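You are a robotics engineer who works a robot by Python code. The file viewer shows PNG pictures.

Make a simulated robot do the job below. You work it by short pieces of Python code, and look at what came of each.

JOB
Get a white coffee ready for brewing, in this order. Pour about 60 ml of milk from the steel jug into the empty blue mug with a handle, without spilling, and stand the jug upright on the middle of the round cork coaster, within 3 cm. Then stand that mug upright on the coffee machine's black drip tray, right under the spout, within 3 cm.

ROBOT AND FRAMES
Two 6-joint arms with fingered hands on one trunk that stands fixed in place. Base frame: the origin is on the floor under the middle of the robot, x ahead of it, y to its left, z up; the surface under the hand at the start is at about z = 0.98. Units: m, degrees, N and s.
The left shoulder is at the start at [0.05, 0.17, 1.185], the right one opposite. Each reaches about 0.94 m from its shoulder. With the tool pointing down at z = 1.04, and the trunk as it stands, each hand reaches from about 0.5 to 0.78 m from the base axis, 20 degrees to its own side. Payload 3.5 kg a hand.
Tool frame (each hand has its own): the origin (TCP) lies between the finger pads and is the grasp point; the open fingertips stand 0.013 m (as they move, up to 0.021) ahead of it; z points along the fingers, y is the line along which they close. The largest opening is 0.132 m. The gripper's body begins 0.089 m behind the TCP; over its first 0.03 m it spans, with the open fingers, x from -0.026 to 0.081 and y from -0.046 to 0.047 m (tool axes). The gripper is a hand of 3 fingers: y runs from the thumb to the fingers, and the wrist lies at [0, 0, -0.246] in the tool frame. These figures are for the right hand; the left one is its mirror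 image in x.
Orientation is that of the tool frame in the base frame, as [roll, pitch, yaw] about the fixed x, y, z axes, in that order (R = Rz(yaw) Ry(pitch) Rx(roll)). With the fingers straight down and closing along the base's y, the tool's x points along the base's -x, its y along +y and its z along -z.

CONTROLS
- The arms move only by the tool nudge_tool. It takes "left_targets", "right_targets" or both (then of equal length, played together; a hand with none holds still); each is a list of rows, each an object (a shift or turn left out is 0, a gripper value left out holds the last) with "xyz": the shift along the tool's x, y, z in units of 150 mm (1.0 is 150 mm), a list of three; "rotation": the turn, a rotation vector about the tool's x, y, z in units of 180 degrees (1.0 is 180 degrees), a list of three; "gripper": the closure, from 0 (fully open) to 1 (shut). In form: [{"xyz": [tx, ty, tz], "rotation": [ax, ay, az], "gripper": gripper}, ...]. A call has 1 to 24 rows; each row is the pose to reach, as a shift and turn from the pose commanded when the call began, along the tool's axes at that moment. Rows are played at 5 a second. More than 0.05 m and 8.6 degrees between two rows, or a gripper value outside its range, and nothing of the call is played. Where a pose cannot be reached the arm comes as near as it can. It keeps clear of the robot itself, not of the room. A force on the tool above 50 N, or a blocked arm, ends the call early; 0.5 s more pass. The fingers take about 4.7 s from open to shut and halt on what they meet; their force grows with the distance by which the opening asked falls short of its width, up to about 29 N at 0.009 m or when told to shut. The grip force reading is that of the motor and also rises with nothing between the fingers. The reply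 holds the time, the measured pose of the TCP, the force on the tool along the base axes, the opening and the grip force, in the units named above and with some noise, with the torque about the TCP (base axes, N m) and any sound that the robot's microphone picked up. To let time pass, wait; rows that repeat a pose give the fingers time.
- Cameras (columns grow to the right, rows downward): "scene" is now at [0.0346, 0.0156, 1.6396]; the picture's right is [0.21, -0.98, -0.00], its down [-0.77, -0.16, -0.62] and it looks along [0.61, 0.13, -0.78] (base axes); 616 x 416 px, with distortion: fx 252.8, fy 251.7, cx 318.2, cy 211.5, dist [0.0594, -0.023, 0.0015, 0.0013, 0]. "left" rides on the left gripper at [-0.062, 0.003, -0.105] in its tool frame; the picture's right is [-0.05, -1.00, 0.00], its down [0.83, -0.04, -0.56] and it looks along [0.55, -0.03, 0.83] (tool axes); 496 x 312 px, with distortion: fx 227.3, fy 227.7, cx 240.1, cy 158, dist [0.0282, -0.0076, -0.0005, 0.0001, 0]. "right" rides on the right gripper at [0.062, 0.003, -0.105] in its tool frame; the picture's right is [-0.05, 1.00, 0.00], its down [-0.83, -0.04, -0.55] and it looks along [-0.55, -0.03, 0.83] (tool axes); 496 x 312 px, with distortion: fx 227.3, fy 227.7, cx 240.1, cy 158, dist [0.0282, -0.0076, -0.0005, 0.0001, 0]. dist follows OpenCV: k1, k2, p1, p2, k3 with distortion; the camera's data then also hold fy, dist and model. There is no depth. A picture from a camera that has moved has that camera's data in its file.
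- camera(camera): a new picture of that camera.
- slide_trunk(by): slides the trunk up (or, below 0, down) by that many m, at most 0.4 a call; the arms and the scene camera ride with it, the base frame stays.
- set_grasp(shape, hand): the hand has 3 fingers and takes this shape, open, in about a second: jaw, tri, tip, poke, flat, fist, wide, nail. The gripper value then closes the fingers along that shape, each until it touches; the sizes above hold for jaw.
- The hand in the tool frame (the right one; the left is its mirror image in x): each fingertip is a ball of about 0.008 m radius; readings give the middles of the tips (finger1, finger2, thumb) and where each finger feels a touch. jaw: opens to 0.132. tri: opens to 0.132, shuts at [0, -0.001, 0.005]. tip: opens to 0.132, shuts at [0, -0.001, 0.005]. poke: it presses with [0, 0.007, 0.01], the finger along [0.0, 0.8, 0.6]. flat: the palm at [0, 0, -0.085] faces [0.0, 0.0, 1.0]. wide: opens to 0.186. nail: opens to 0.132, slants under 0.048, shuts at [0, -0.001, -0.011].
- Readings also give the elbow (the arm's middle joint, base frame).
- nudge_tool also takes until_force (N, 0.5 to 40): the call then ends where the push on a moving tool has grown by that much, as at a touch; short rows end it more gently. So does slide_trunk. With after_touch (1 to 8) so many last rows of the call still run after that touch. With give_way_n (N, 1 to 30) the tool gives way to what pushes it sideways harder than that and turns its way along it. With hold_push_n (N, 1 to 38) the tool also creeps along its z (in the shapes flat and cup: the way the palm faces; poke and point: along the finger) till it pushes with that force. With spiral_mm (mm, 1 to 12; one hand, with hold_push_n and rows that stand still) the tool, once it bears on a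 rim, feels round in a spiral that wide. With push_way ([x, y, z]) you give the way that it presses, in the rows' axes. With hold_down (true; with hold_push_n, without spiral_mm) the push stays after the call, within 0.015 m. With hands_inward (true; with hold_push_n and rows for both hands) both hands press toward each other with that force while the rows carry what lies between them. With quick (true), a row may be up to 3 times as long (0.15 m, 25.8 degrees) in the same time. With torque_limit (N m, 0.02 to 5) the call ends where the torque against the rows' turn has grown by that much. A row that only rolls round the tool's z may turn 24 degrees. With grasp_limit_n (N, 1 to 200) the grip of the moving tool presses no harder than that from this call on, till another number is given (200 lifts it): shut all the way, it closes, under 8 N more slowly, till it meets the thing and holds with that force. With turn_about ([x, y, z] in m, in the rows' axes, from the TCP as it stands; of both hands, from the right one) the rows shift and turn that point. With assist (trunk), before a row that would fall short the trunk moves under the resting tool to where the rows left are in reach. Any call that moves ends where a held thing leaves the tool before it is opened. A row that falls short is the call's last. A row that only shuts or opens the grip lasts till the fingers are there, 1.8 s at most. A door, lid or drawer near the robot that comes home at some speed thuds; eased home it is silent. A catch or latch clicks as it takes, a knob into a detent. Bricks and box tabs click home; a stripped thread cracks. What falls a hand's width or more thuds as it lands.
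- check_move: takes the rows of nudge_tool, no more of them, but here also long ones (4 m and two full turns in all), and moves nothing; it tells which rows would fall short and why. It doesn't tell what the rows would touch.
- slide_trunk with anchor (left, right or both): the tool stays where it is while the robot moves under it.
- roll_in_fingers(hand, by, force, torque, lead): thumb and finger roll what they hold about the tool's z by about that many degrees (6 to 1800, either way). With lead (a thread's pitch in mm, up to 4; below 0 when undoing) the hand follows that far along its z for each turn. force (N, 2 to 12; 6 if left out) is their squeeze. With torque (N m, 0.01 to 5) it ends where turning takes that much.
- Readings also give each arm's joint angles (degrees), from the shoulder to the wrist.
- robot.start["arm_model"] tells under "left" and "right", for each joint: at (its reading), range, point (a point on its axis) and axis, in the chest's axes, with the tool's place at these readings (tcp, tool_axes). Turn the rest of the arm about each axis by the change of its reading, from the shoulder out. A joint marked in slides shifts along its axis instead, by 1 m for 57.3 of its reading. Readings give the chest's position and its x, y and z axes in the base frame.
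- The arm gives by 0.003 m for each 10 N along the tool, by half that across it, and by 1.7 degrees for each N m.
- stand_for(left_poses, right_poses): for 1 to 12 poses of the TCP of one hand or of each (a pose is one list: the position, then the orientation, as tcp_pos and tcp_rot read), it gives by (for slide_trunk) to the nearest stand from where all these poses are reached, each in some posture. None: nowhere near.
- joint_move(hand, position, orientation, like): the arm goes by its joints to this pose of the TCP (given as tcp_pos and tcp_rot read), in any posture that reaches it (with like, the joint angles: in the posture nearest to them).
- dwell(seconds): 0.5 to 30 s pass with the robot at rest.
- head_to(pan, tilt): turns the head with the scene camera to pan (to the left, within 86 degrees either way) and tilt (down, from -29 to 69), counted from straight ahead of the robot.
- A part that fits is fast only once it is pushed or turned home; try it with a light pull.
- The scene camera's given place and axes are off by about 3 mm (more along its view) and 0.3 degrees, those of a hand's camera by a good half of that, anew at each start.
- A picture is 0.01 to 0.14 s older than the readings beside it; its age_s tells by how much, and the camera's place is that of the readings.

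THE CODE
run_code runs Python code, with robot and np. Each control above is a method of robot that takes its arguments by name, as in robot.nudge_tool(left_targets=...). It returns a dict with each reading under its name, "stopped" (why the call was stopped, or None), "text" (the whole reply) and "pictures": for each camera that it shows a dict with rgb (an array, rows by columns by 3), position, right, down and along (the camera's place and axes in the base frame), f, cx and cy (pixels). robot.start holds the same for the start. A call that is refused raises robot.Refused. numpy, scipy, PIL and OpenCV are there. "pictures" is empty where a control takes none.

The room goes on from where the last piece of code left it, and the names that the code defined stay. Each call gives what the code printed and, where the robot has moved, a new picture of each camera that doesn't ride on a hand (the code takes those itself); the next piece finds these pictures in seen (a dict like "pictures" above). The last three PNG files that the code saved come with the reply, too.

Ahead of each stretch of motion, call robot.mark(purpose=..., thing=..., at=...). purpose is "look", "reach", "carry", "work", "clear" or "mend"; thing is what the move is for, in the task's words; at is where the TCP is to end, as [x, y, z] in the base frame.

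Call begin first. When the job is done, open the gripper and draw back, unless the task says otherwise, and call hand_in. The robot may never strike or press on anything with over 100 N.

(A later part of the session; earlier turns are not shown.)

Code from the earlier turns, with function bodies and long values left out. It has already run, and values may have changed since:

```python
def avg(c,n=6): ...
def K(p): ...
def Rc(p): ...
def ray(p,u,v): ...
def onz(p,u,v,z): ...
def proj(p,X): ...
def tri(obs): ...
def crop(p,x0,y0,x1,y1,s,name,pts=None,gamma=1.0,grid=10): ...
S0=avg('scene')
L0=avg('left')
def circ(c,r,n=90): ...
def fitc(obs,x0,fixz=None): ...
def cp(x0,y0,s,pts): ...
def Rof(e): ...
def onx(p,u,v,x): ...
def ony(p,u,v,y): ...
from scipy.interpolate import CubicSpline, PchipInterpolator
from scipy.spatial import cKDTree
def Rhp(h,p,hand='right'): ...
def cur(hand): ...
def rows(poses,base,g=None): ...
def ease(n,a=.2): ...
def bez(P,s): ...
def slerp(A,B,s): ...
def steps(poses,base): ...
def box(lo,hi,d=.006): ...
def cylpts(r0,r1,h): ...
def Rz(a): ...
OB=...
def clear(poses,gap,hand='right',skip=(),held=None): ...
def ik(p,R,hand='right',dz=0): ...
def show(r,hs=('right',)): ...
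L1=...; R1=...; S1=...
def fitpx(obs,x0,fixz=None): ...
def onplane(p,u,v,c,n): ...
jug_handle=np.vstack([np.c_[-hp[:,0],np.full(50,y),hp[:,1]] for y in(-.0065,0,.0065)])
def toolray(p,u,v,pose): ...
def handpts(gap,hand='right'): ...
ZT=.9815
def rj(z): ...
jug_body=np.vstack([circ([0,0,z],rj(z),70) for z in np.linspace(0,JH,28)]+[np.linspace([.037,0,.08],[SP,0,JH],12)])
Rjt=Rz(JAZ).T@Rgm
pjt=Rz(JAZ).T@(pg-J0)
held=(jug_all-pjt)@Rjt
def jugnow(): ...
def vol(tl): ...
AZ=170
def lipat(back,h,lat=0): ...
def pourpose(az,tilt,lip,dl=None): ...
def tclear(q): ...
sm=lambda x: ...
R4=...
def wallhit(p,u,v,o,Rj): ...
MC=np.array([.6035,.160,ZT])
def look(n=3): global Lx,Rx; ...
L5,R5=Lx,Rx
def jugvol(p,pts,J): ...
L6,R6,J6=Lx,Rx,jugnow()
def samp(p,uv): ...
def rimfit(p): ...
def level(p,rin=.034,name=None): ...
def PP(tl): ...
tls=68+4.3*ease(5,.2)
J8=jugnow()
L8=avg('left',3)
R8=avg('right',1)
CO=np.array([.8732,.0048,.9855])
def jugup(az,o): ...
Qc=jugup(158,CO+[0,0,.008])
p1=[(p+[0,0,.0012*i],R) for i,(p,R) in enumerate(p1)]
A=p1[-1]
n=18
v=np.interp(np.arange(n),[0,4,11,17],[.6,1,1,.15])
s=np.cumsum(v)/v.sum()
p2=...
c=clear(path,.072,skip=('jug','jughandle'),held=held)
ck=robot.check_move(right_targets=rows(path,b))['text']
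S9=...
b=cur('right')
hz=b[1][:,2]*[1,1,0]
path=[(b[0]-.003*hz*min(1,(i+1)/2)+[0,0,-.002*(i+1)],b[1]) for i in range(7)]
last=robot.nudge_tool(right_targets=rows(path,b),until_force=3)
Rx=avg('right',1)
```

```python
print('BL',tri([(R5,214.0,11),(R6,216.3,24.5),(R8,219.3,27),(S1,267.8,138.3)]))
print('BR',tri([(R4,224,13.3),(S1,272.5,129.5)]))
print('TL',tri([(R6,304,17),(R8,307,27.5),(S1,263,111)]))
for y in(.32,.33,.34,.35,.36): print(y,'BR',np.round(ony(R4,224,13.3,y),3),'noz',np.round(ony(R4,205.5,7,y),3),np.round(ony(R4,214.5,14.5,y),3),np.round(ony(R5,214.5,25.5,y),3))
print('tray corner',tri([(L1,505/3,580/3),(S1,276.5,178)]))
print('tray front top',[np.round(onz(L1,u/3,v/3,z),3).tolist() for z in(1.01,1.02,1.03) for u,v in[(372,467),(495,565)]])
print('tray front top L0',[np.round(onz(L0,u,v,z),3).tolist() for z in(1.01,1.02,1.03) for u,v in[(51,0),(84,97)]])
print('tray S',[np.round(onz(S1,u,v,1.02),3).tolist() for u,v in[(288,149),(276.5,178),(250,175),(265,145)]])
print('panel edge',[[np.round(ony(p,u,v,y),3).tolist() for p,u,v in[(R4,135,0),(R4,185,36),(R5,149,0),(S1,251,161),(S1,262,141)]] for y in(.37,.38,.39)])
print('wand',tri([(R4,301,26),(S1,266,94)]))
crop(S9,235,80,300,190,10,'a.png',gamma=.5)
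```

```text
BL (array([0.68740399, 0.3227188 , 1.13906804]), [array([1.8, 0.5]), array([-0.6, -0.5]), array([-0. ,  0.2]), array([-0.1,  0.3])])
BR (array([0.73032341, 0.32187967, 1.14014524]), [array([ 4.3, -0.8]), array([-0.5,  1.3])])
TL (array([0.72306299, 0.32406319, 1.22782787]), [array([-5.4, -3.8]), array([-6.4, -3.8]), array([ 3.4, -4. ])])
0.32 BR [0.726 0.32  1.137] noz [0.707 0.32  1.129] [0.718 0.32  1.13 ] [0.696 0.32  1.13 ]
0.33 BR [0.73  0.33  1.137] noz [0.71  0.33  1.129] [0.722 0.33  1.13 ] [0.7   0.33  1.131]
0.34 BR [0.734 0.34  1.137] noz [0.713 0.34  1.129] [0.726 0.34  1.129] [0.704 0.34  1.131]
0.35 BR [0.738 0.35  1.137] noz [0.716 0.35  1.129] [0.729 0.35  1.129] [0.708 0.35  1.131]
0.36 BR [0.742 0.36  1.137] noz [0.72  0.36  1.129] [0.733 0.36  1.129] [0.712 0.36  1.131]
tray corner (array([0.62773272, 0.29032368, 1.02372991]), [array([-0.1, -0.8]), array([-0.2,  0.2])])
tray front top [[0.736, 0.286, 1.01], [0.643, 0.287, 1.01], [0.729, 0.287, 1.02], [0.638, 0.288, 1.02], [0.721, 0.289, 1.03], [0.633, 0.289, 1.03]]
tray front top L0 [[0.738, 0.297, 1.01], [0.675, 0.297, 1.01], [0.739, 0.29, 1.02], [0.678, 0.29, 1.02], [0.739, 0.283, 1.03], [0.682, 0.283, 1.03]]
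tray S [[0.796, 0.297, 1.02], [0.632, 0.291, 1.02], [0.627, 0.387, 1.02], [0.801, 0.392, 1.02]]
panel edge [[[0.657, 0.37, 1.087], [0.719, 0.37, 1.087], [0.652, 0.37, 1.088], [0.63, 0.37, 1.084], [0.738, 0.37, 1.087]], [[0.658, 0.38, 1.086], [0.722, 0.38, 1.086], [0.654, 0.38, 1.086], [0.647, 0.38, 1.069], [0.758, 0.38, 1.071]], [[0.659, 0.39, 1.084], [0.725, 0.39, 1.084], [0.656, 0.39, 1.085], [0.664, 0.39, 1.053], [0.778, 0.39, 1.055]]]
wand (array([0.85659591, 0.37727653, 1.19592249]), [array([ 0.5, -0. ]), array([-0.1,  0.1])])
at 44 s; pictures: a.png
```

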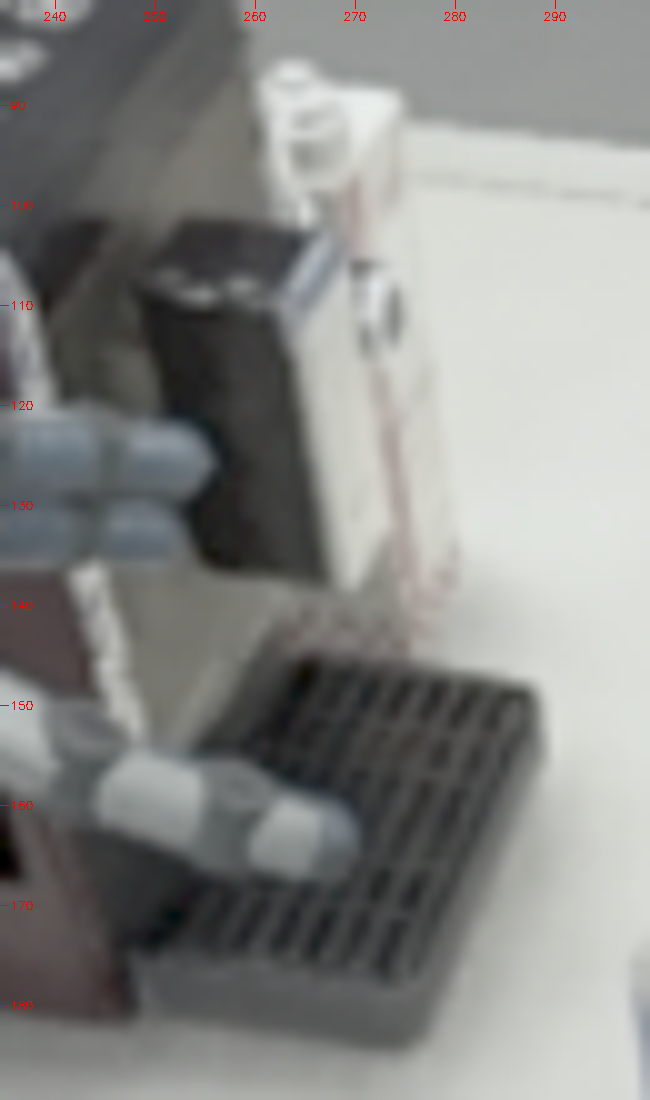

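```python
o,Rj,*_=jugnow()
OB['jug']=jug_body@Rj.T+o;OB['jughandle']=jug_handle@Rj.T+o;OB['cup']=cylpts(.03,.03,.056)+[.90,.122,ZT]
hp=np.array([[.037,.013],[.052,.018],[.064,.032],[.070,.058],[.064,.073],[.051,.078],[.039,.074]]);hp=CubicSpline(np.arange(7),hp)(np.linspace(0,6,50))
offs=[[0,.007,0],[0,-.007,0],[.006,0,0],[-.006,0,0],[0,0,.006],[0,0,-.006],[.0042,.005,0],[-.0042,.005,0],[.0042,-.005,0],[-.0042,-.005,0]]
mug_h=np.vstack([np.c_[-hp[:,0],np.zeros(50),hp[:,1]]+d for d in offs])@Rz(1.5).T;MH=.094;mug_b=cylpts(.0365,.039,MH)
OB['mug']=mug_b+MC;OB['mughandle']=mug_h+MC
OB['machine']=np.vstack([box([.627,.366,1.085],[.80,.68,1.29],.004),box([.627,.40,ZT],[.80,.68,1.09],.01)])
OB['spout']=np.vstack([box([.686,.321,1.137],[.731,.37,1.235],.003),box([.692,.327,1.128],[.726,.345,1.14],.002)]);OB['tray']=box([.627,.287,ZT],[.80,.40,1.023],.003)
TR={k:cKDTree(v) for k,v in OB.items()}
Rm=Rhp(110,8);GM=np.array([MC[0],MC[1],1.037])-.003*Rm[:,2];PM=GM-.08*Rm[:,2]+[0,0,.002]
print([ (g,clear([(GM,Rm)],g)['mughandle'][0],clear([(GM,Rm)],g)['mug'][0]) for g in(.115,.105,.095,.085,.072)],ik(GM,Rm))
b=cur('right');z0=b[1][:,2]
RB=b[0]-.055*z0
p1=[b]+[(b[0]-d*z0,b[1]) for d in(.005,.017,.035,.055)]
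n=13;v=np.interp(np.arange(n),[0,8,12],[1,1,.25]);s=np.cumsum(v)/v.sum()
p2=[(bez([RB,RB-.07*z0,PM-.07*Rm[:,2],PM],u),slerp(b[1],Rm,u)) for u in s]
c=clear(p1+p2,.105);print(steps(p1+p2,b),c);print([ik(*q)['L'] for q in p2])
print(robot.check_move(right_targets=rows(p1+p2,b))['text'][:60])
```

```text
[(0.115, 0.0059, 0.0175), (0.105, 0.0065, 0.0136), (0.095, 0.0082, 0.0093), (0.085, 0.0111, 0.0048), (0.072, 0.0101, -0.0015)] {'L': np.float64(0.656), 'yaw': 9, 'pit': -10, 'roll': 80, 'bend': 100}
(np.float64(0.0277), np.float64(5.63)) {'jug': (0.012, 'fingers', 0), 'jughandle': (0.0086, 'fingers', 0), 'mug': (0.0503, 'fingers', 17), 'machine': (0.2493, 'fingers', 17), 'plate': (0.0316, 'wrist', 5), 'cup': (0.0648, 'thumb', 0), 'mughandle': (0.0779, 'thumb', 17), 'spout': (0.2163, 'fingers', 17), 'tray': (0.173, 'fingers', 17), 'counter': (0.0399, 'wrist', 0)}
[np.float64(0.635), np.float64(0.639), np.float64(0.641), np.float64(0.641), np.float64(0.641), np.float64(0.64), np.float64(0.64), np.float64(0.643), np.float64(0.648), np.float64(0.655), np.float64(0.663), np.float64(0.669), np.float64(0.673)]
every row is in reach
right fingertips at the last pose, as
at 44 s; pictures: scene
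```

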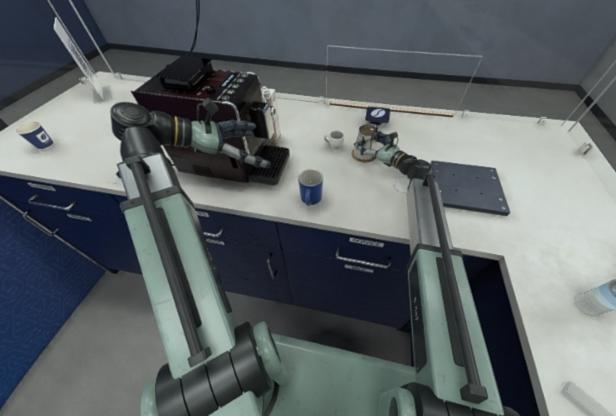

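```python
robot.mark(purpose='clear',thing='steel jug',at=RB.tolist())
last=robot.nudge_tool(right_targets=[{'gripper':.2}]);print(last['right_finger_gap'],last['stopped'],last.get('right_touch'))
if last['right_finger_gap']>.095:
    last=robot.nudge_tool(right_targets=rows(p1[1:],cur('right')));print(last['stopped'])
    robot.mark(purpose='reach',thing='blue mug',at=GM.tolist())
    last=robot.nudge_tool(right_targets=rows(p2,cur('right')));show(last)
    LA=avg('left');RA=avg('right');SA=avg('scene')
    crop(LA,110,0,320,185,6,'a.png')
    crop(RA,0,0,496,312,3,'b.png',grid=20,gamma=.7,pts=proj(RA,np.vstack([circ(MC,.0355,50),circ(MC+[0,0,MH],.039,50),(mug_h[:100:2]+MC)])))
    crop(SA,280,110,400,215,9,'c.png')
```

```text
0.1067 None None
None
t 50.0 stopped None chest [-0.0001, -0.0006, 1.1842]
   right_tcp_pos [0.6314, 0.082, 1.0516]
   right_tcp_rot [178.2, -82.3, 111.9]
   right_ft_force [0.0, 0.4, -0.7]
   right_ft_torque [0.0, -0.02, 0.01]
   right_finger_gap 0.1066
   right_grip_force 0.1
   right_fingertips [[0.0124, 0.0617, 0.0059], [-0.0123, 0.0612, 0.0061], [0.0, -0.0615, 0.0042]]
   right_joint angles [-1.9, 81.4, 0.0, 14.5, 79.3, -106.6, -11.6]
   right joints allow a turn about the tool's z of [180.0, -160.0]
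at 50 s; pictures: scene, a.png, b.png, c.png
```

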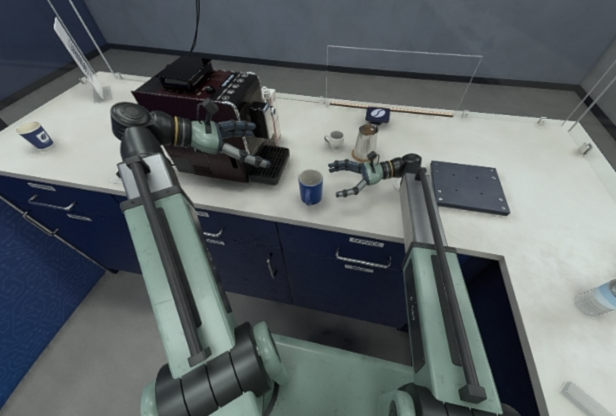

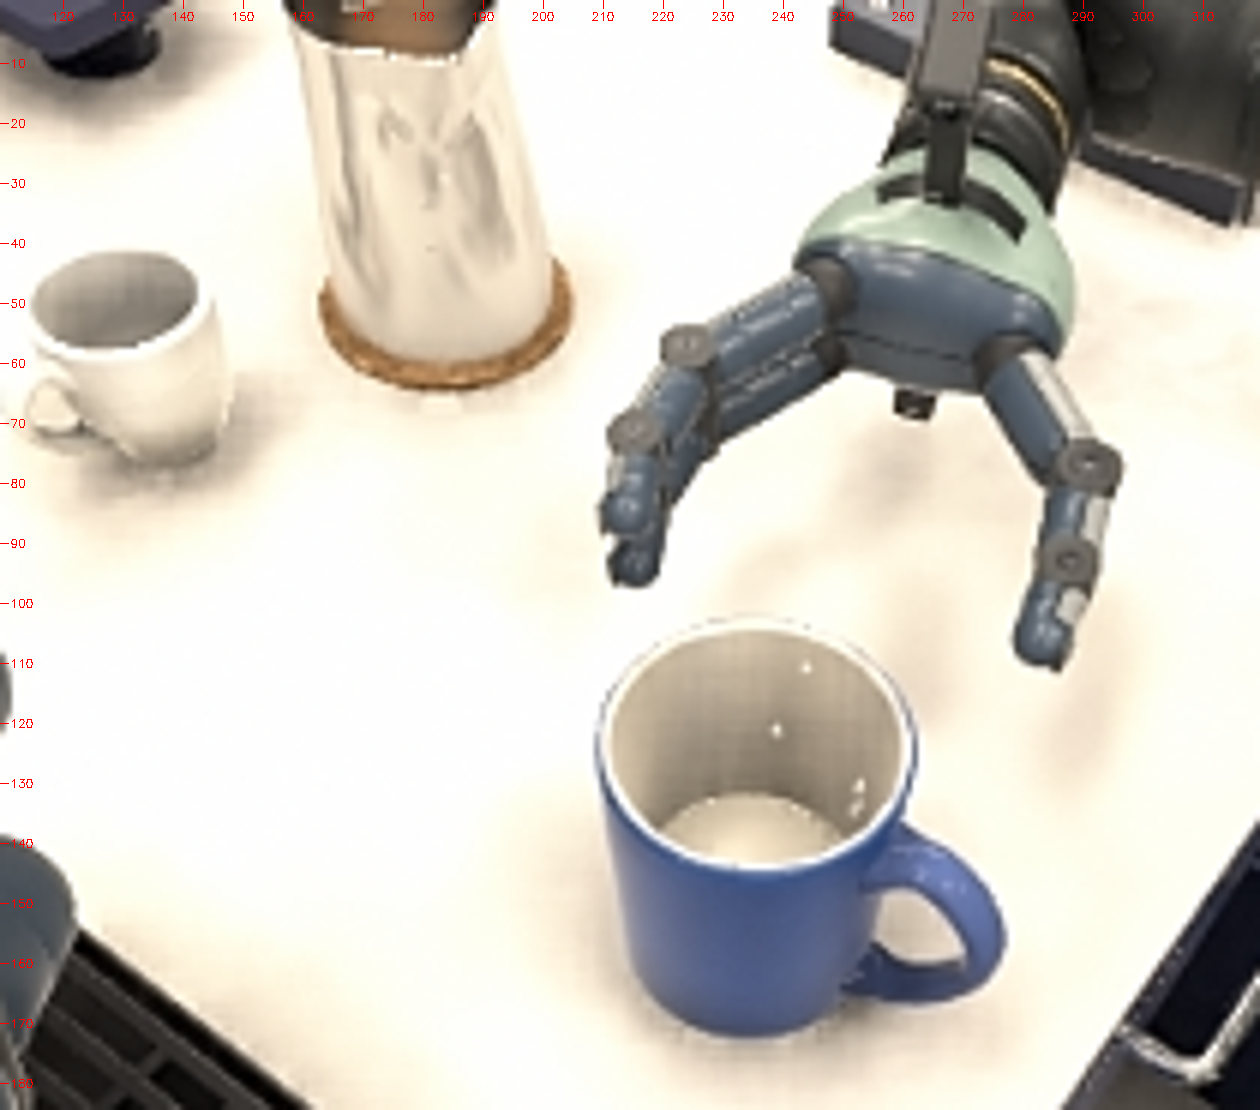

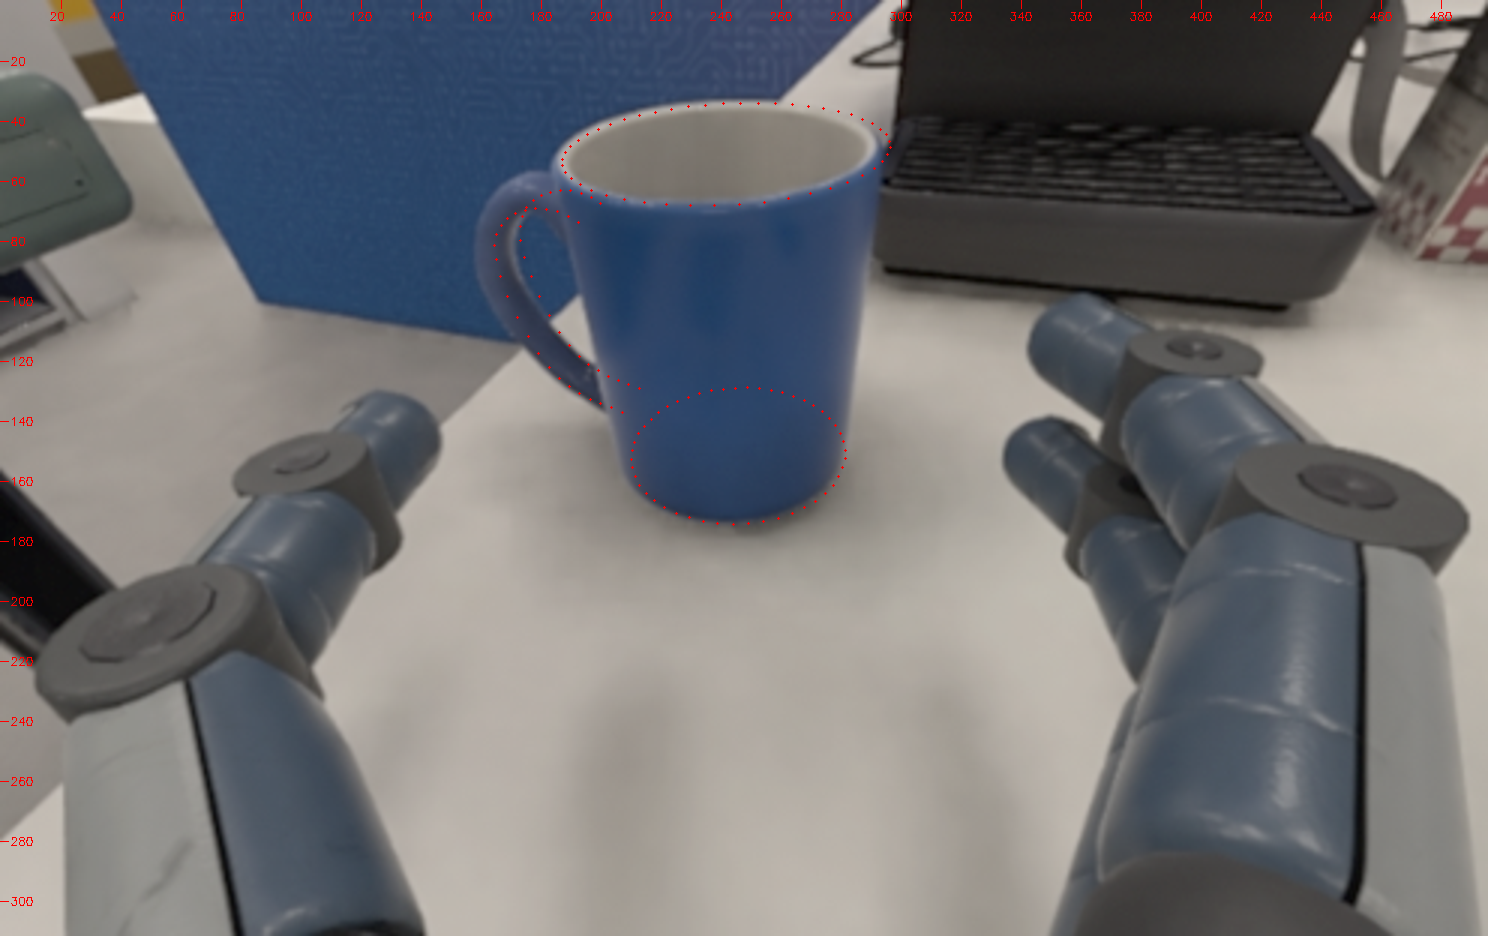

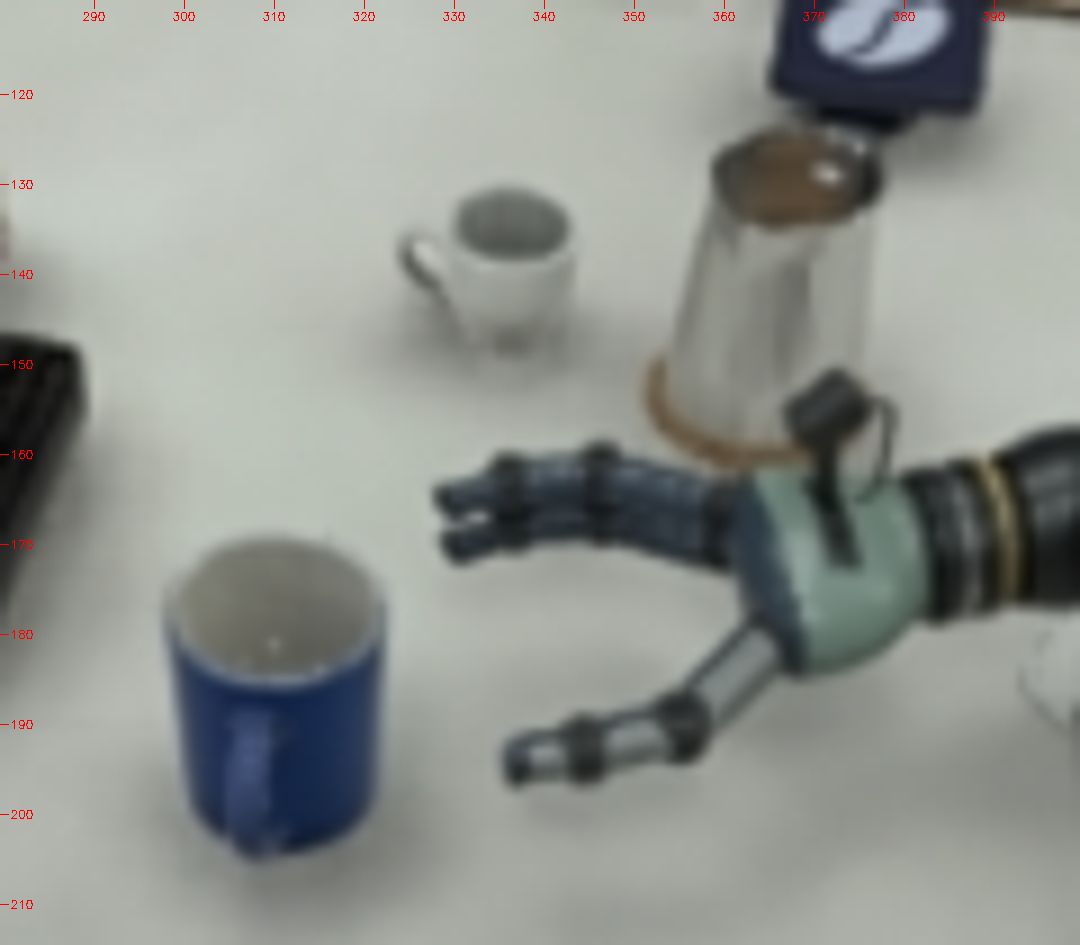

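```python
print('front top',[[np.round(ony(RA,u/3-.5,v/3-.5,y),4).tolist() for u,v in[(920,192),(1130,203),(1340,214)]] for y in(.285,.29)])
print('back',[[np.round(onz(RA,u/3-.5,v/3-.5,z),4).tolist() for u,v in[(900,120),(1315,135)]] for z in(1.02,)])
print('mug rim',fitpx([(RA,cp(0,0,3,[(552,162),(620,117),(740,100),(840,113),(885,145),(820,190),(700,207),(600,197)])),(L1,cp(0,0,3,[(628,375),(706,311),(789,375),(708,436)]))],[.604,.161,1.078,.038]))
MC=np.array([.602,.1602,ZT]);GM=np.array([MC[0],MC[1],1.037])-.003*Rm[:,2]
b=cur('right');s=ease(9,.3)
path=[(bez([b[0],GM-.04*Rm[:,2],GM],u),slerp(b[1],Rm,u)) for u in s]
last=robot.nudge_tool(right_targets=rows(path,b,np.linspace(.2,.26,9)));show(last)
RB_=avg('right',1)
if last['stopped'] is None and not last.get('right_touch'):
    last=robot.nudge_tool(right_targets=[{'gripper':1.0}]);show(last)
LB=avg('left',3);RBB=avg('right',3)
crop(LB,170,50,320,185,7,'a.png')
crop(RBB,0,0,496,312,3,'b.png',grid=20,gamma=.7,pts=proj(RBB,np.vstack([circ(MC,.0355,50),circ(MC+[0,0,MH],.039,50),(mug_h[:100:2]+MC)])))
```

```text
front top [[[0.64, 0.285, 1.0245], [0.7152, 0.285, 1.0253], [0.7786, 0.285, 1.0257]], [[0.6396, 0.29, 1.0228], [0.7161, 0.29, 1.0236], [0.7805, 0.29, 1.024]]]
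back [[[0.6143, 0.4025, 1.02], [0.7986, 0.3997, 1.02]]]
mug rim (array([0.6021, 0.1592, 1.0758, 0.0395]), array([ 0.4,  0.3,  0.6, -0.3, -0.4,  0.1,  0.2,  0.3,  1.2, -0.4, -1. ,
       -0.8]))
t 52.3 stopped None chest [-0.0002, -0.0005, 1.1842]
   right_tcp_pos [0.6027, 0.1559, 1.0368]
   right_tcp_rot [179.1, -81.8, 111.1]
   right_ft_force [0.1, 0.9, -0.5]
   right_ft_torque [0.02, 0.0, 0.0]
   right_finger_gap 0.0976
   right_grip_force 0.0
   right_fingertips [[0.0121, 0.0569, 0.006], [-0.0112, 0.0569, 0.0054], [-0.0001, -0.058, 0.005]]
   right_joint angles [-8.7, 80.1, 0.0, 13.4, 79.8, -99.6, -11.8]
   right joints allow a turn about the tool's z of [180.0, -160.0]
t 54.2 stopped None chest [-0.0002, -0.0004, 1.1842]
   right_tcp_pos [0.6025, 0.1563, 1.0366]
   right_tcp_rot [178.9, -81.8, 111.1]
   right_ft_force [-0.9, 1.1, -0.2]
   right_mean force [-0.07, 0.12, 0.09]
   right_ft_torque [0.0, -0.06, -0.05]
   right_finger_gap 0.0697
   right_grip_force 28.5
   right_fingertips [[0.012, 0.0421, 0.0045], [-0.0124, 0.0407, 0.0049], [-0.0002, -0.0446, 0.0045]]
   right_touch [[0.0114, 0.0374, 0.0052], [-0.0104, 0.0359, 0.0044], [-0.0007, -0.0401, 0.0024]]
   right_joint angles [-8.7, 80.1, 0.0, 13.3, 79.8, -99.5, -11.8]
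   right joints allow a turn about the tool's z of [180.0, -160.0]
at 54 s; pictures: scene, a.png, b.png
```

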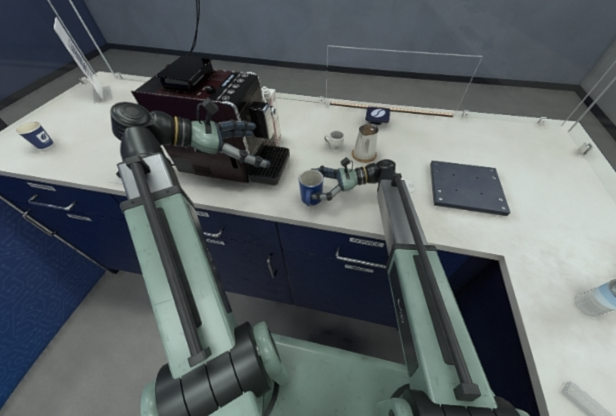

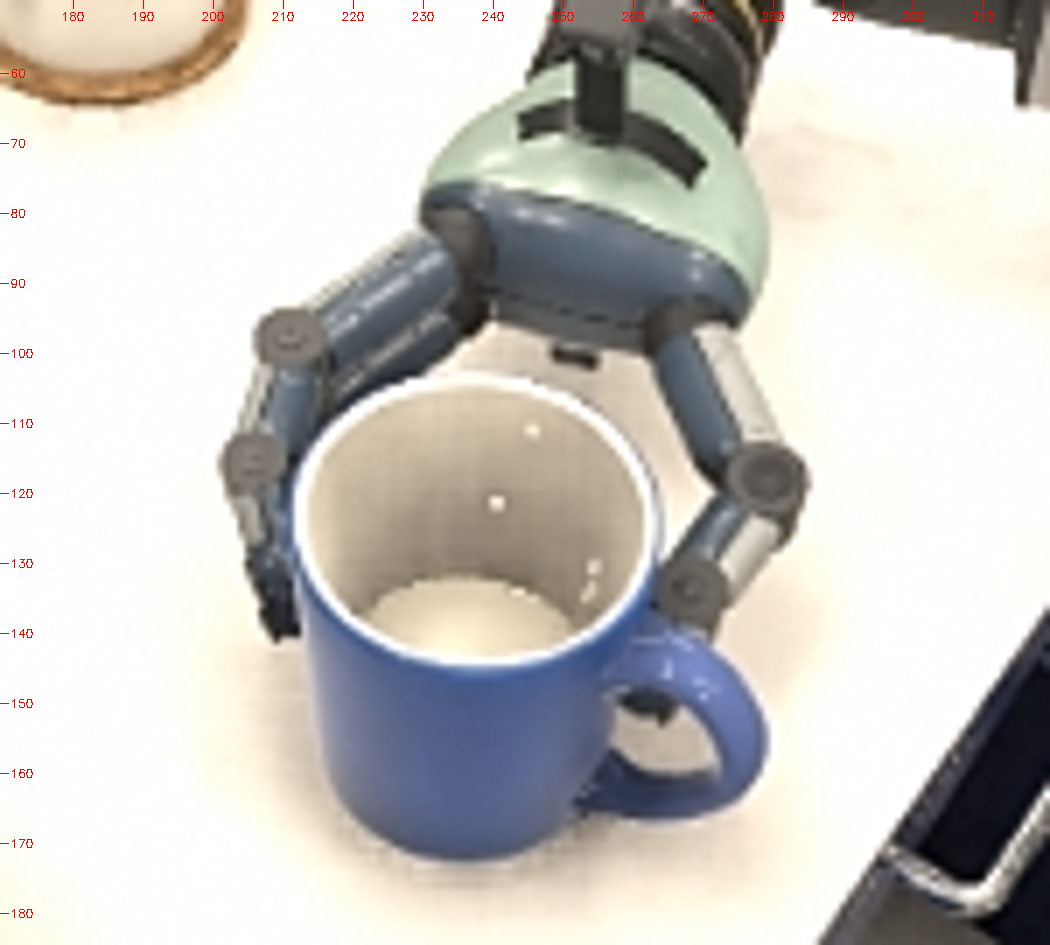

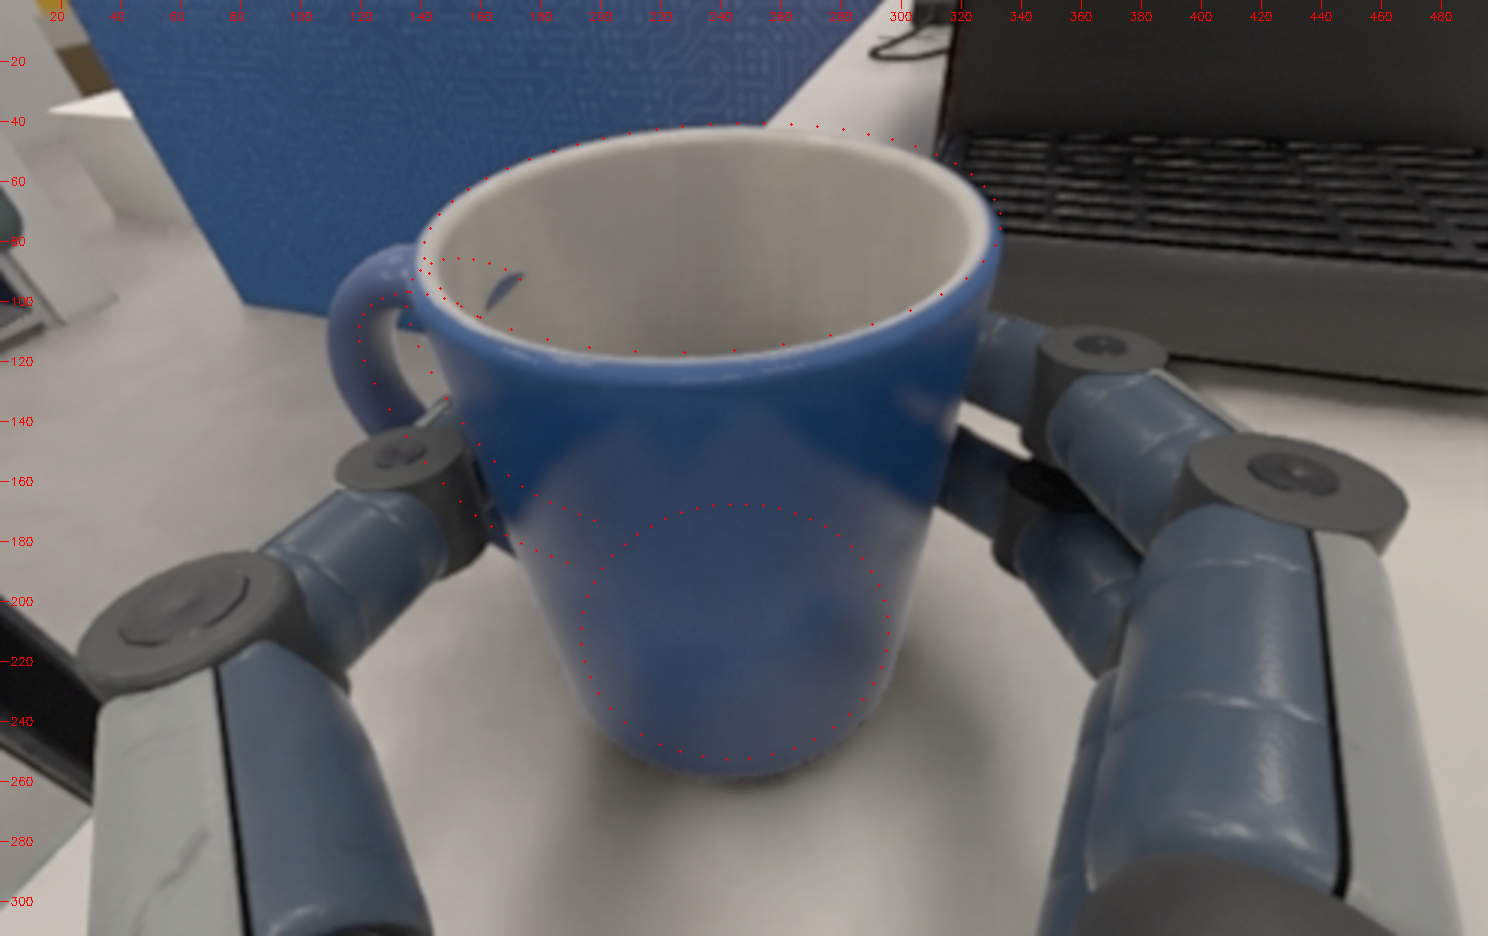

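```python
pm,Rmm=cur('right');MC=np.array([.6018,.159,ZT])
heldm=(np.vstack([mug_b,mug_h])+MC-pm)@Rmm
def mugpose(o,h):
    Rr=Rz(h-110);return np.array(o)+Rr@(pm-MC),Rr@Rmm
def mugnow():
    p,R=cur('right');Rr=R@Rmm.T;return p-Rr@(pm-MC),Rr
OB['tray']=box([.625,.286,ZT],[.80,.40,1.0235],.003);TR['tray']=cKDTree(OB['tray'])
Qp=mugpose([.705,.262,1.0305],86);Qf=mugpose([.708,.322,1.0235],86)
b=cur('right');s=ease(17,.28)
path=[(bez([b[0],b[0]+[0,0,.05],Qp[0]+[-.015,-.07,.003],Qp[0]],u),slerp(b[1],Qp[1],sm((u-.08)/.92))) for u in s]
c=clear(path,.072,skip=('mug','mughandle'),held=heldm);print(steps(path,b),c);print(clear([Qf],.095,skip=('mug','mughandle'),held=heldm),ik(*Qf))
ck=robot.check_move(right_targets=rows(path+[Qf],b))['text'];print(ck[:60])
if 'every row' in ck and c['tray'][0]>.005:
    robot.mark(purpose='carry',thing='blue mug to the drip tray, under the spout',at=Qf[0].tolist())
    last=robot.nudge_tool(right_targets=rows(path,b));show(last);o,Rr=mugnow();print(o,np.degrees(np.arccos(Rr[2,2])))
    LC=avg('left',3);RC=avg('right',4);SC=avg('scene',4)
    crop(LC,0,0,260,260,4,'a.png',gamma=.7)
    crop(RC,90,0,400,150,5,'b.png',gamma=.55,pts=proj(RC,circ([0,0,MH],.039,50)@Rr.T+o))
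    crop(SC,230,90,340,200,9,'c.png',gamma=.6)
```

```text
(np.float64(0.0162), np.float64(3.16)) {'jug': (0.1024, 'wrist', 16), 'jughandle': (0.1768, 'wrist', 4), 'machine': (0.065, 'held', 16), 'plate': (0.1342, 'wrist', 0), 'cup': (0.1256, 'fingers', 13), 'spout': (0.0236, 'held', 16), 'tray': (0.007, 'held', 16), 'counter': (0.0013, 'held', 0)}
{'jug': (0.1103, 'wrist', 0), 'jughandle': (0.1921, 'wrist', 0), 'machine': (0.005, 'held', 0), 'plate': (0.2582, 'arm', 0), 'cup': (0.1395, 'palm', 0), 'spout': (0.0144, 'held', 0), 'tray': (0.0002, 'held', 0), 'counter': (0.042, 'held', 0)} {'L': np.float64(0.69), 'yaw': 21, 'pit': -6, 'roll': 84, 'bend': 64}
every row is in reach
right fingertips at the last pose, as 
t 57.9 stopped None chest [0.0002, -0.0002, 1.1842]
   right_tcp_pos [0.705, 0.2593, 1.0848]
   right_tcp_rot [-178.9, -81.5, 85.2]
   right_ft_force [-0.6, -0.5, -4.1]
   right_ft_torque [0.02, 0.0, -0.01]
   right_finger_gap 0.0693
   right_grip_force 29.2
   right_fingertips [[0.012, 0.0421, 0.0045], [-0.0124, 0.0407, 0.0049], [-0.0002, -0.0446, 0.0045]]
   right_touch [[0.0113, 0.037, 0.0053], [-0.0107, 0.037, 0.0051], [-0.0004, -0.0402, 0.0034]]
   right_joint angles [-16.2, 84.6, 0.0, 14.2, 82.9, -69.6, -2.5]
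   right joints allow a turn about the tool's z of [170.0, -170.0]
[0.70512012 0.26178548 1.02968559] 0.43820609797659466
at 58 s; pictures: scene, a.png, b.png, c.png
```

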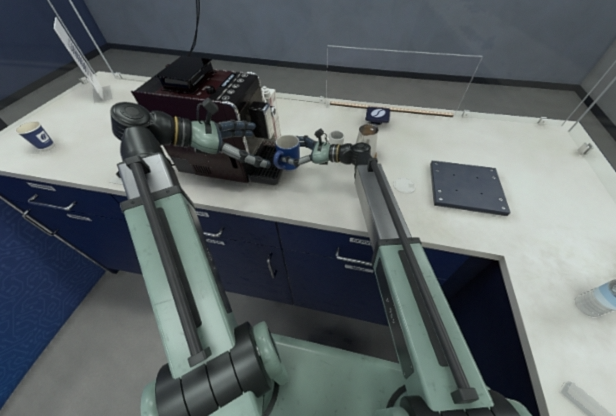

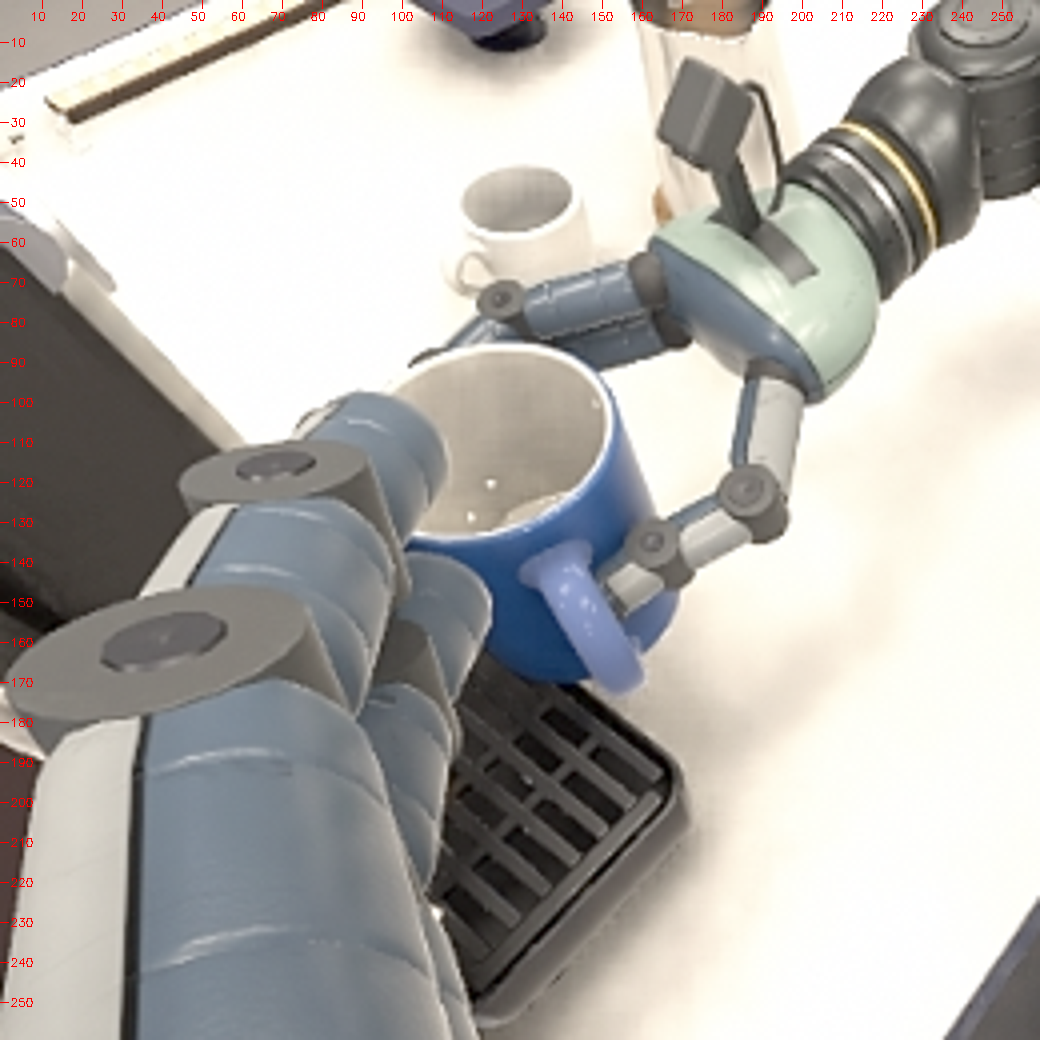

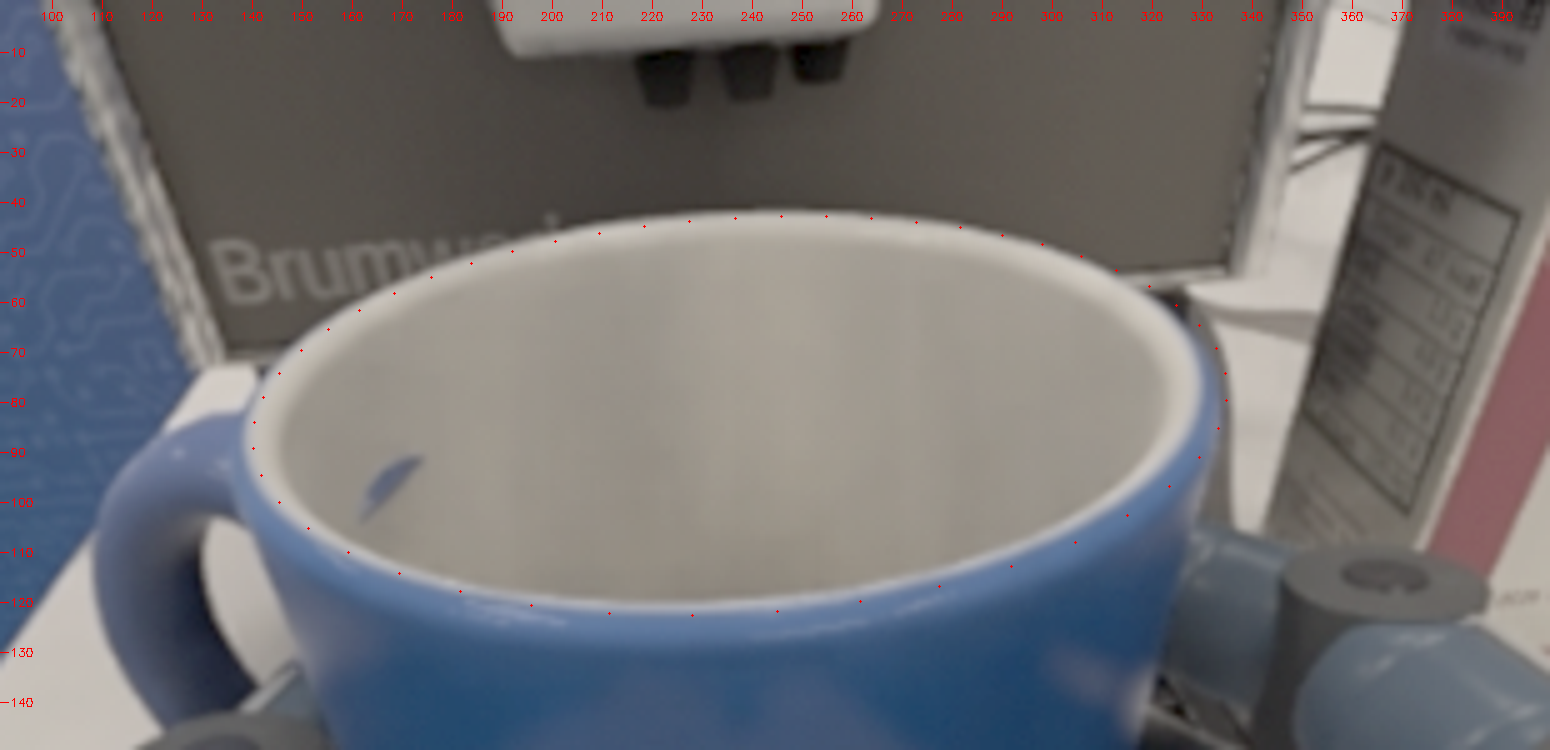

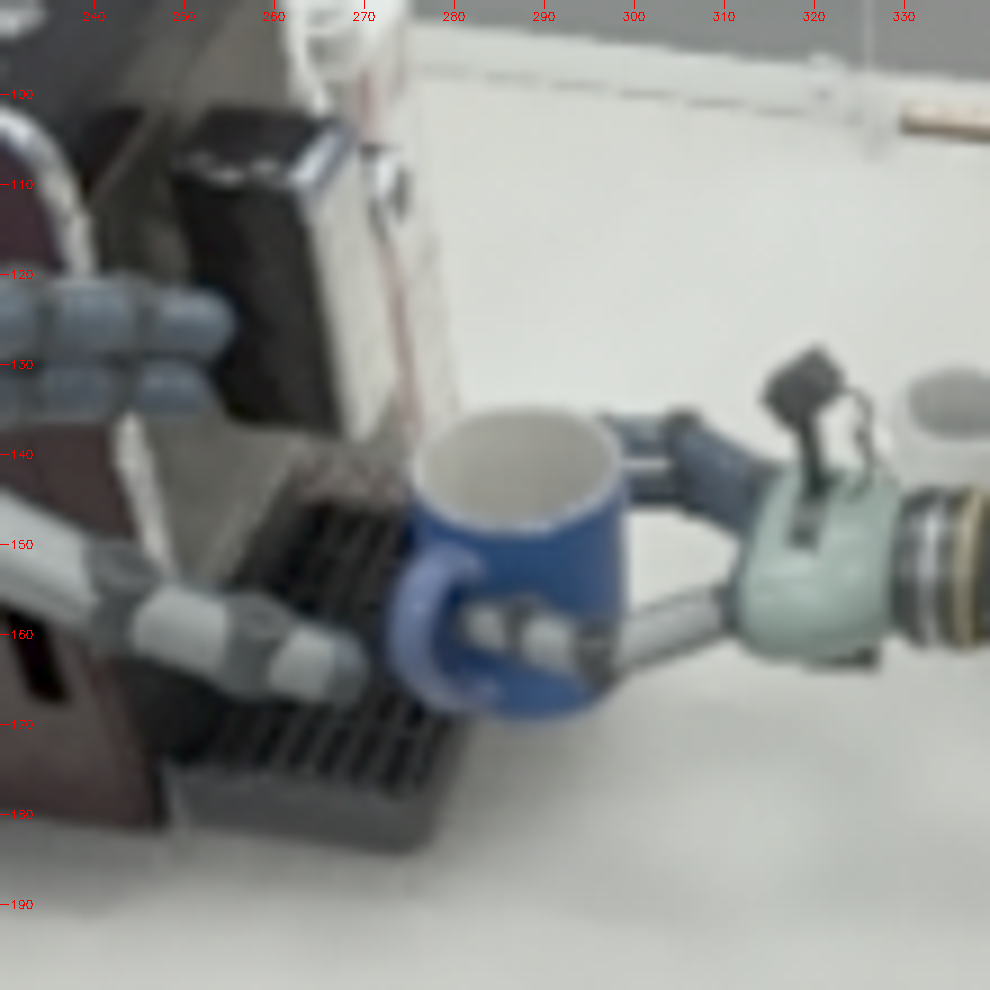

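```python
print(RC['position'])
print('BL',tri([(R5,214.0,11),(R6,216.3,24.5),(R8,219.3,27),(S1,267.8,138.3),(RC,192.5,11)]))
print('BR',tri([(R4,224,13.3),(S1,272.5,129.5),(RC,264,6)]))
print('n3',tri([(R4,212.7,13.3),(RC,253.5,15.5)]),'n2',tri([(R4,207.3,8.8),(RC,239.5,19.3)]))
for y in(.33,.34,.35): print([np.round(ony(RC,u,v,y),4).tolist() for u,v in[(222.7,20.8),(239.5,19.5),(253.5,15.8)]])
print('panel corner',tri([(RC,131,72.5),(S0,250.5,162.3)]))
print('panel at z1.086',[np.round(onz(RC,u,v,z),4).tolist() for z in(1.084,1.087) for u,v in[(131,72.5),(135,70.5),(320,55),(336,54)]])
print('tray L',[np.round(onz(LC,u/4-.5,v/4-.5,1.0235),4).tolist() for u,v in[(590,690),(670,757)]])
```

```text
[0.7022 0.1666 1.1611]
BL (array([0.68643565, 0.32135968, 1.13856818]), [array([1.2, 0.3]), array([-1.1, -0.7]), array([-0.5, -0. ]), array([0.2, 0.7]), array([ 1.9, -5. ])])
BR (array([0.72821101, 0.32073556, 1.13907511]), [array([ 2.6, -1. ]), array([-0.3,  2. ]), array([ 4.4, -6.6])])
n3 (array([0.72135171, 0.33478728, 1.12922922]), [array([ 0. , -0.1]), array([0.1, 0.2])]) n2 (array([0.71189934, 0.32802158, 1.12912075]), [array([ 0. , -0.1]), array([0.1, 0.1])])
[[0.7015, 0.33, 1.1287], [0.712, 0.33, 1.1287], [0.7207, 0.33, 1.1301]]
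[[0.7014, 0.34, 1.1267], [0.7126, 0.34, 1.1267], [0.7219, 0.34, 1.1282]]
[[0.7014, 0.35, 1.1247], [0.7132, 0.35, 1.1247], [0.723, 0.35, 1.1263]]
panel corner (array([0.61959444, 0.36643147, 1.08833503]), [array([-0. ,  0.1]), array([-0., -0.])])
panel at z1.086 [[0.6146, 0.3786, 1.084], [0.6171, 0.3828, 1.084], [0.7891, 0.3846, 1.084], [0.8038, 0.3836, 1.084], [0.618, 0.3703, 1.087], [0.6204, 0.3744, 1.087], [0.7857, 0.3762, 1.087], [0.7998, 0.3751, 1.087]]
tray L [[0.6775, 0.285, 1.0235], [0.6341, 0.2863, 1.0235]]
at 58 s; pictures: none, as the robot has not moved
```

```python
b=cur('right')
ys=np.linspace(.262,.325,14)[1:]
path=[mugpose([np.interp(y,[.262,.30],[.705,.707]),y,np.interp(y,[.262,.28],[1.0297,1.0288])],86) for y in ys]
path+=[mugpose([.707,.3255,z],86) for z in np.arange(1.027,1.014,-.002)]
last=robot.nudge_tool(right_targets=rows(path,b),until_force=4);show(last);o,Rr=mugnow();print(o,np.degrees(np.arccos(Rr[2,2])))
LD=avg('left',2);RD=avg('right',2);SD=avg('scene',4)
crop(LD,0,0,260,260,4,'a.png',gamma=.7)
crop(RD,0,0,496,312,3,'b.png',gamma=.6,grid=20,pts=proj(RD,circ([0,0,MH],.039,50)@Rr.T+o))
crop(SD,230,90,340,200,9,'c.png',gamma=.6)
```

```text
t 61.9 stopped stopped in row 18 (right hand): the force on the tool changed by as much as was asked; the commanded pose now lies on the row's line, as far along as the tool got chest [0.0, -0.0001, 1.1842]
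   right_tcp_pos [0.7071, 0.3228, 1.0819]
   right_tcp_rot [178.6, -82.0, 87.2]
   right_ft_force [-0.1, 0.3, -1.5]
   right_ft_torque [-0.03, -0.02, -0.01]
   right_finger_gap 0.0692
   right_grip_force 28.8
   right_fingertips [[0.012, 0.0421, 0.0045], [-0.0124, 0.0407, 0.0049], [-0.0002, -0.0446, 0.0045]]
   right_touch [[0.0131, 0.0368, 0.0049], [-0.011, 0.0367, 0.0044], [-0.0007, -0.0402, 0.0027]]
   right_joint angles [-21.3, 84.2, 0.0, 15.4, 84.0, -63.9, -2.8]
   right joints allow a turn about the tool's z of [170.0, -170.0]
   stopped in row 18 (right hand) the force on the tool changed by as much as was asked; the commanded pose now lies on the row's line, as far along as the tool got
[0.70761865 0.32573967 1.02681026] 0.20441748852877084
at 62 s; pictures: scene, a.png, b.png, c.png
```

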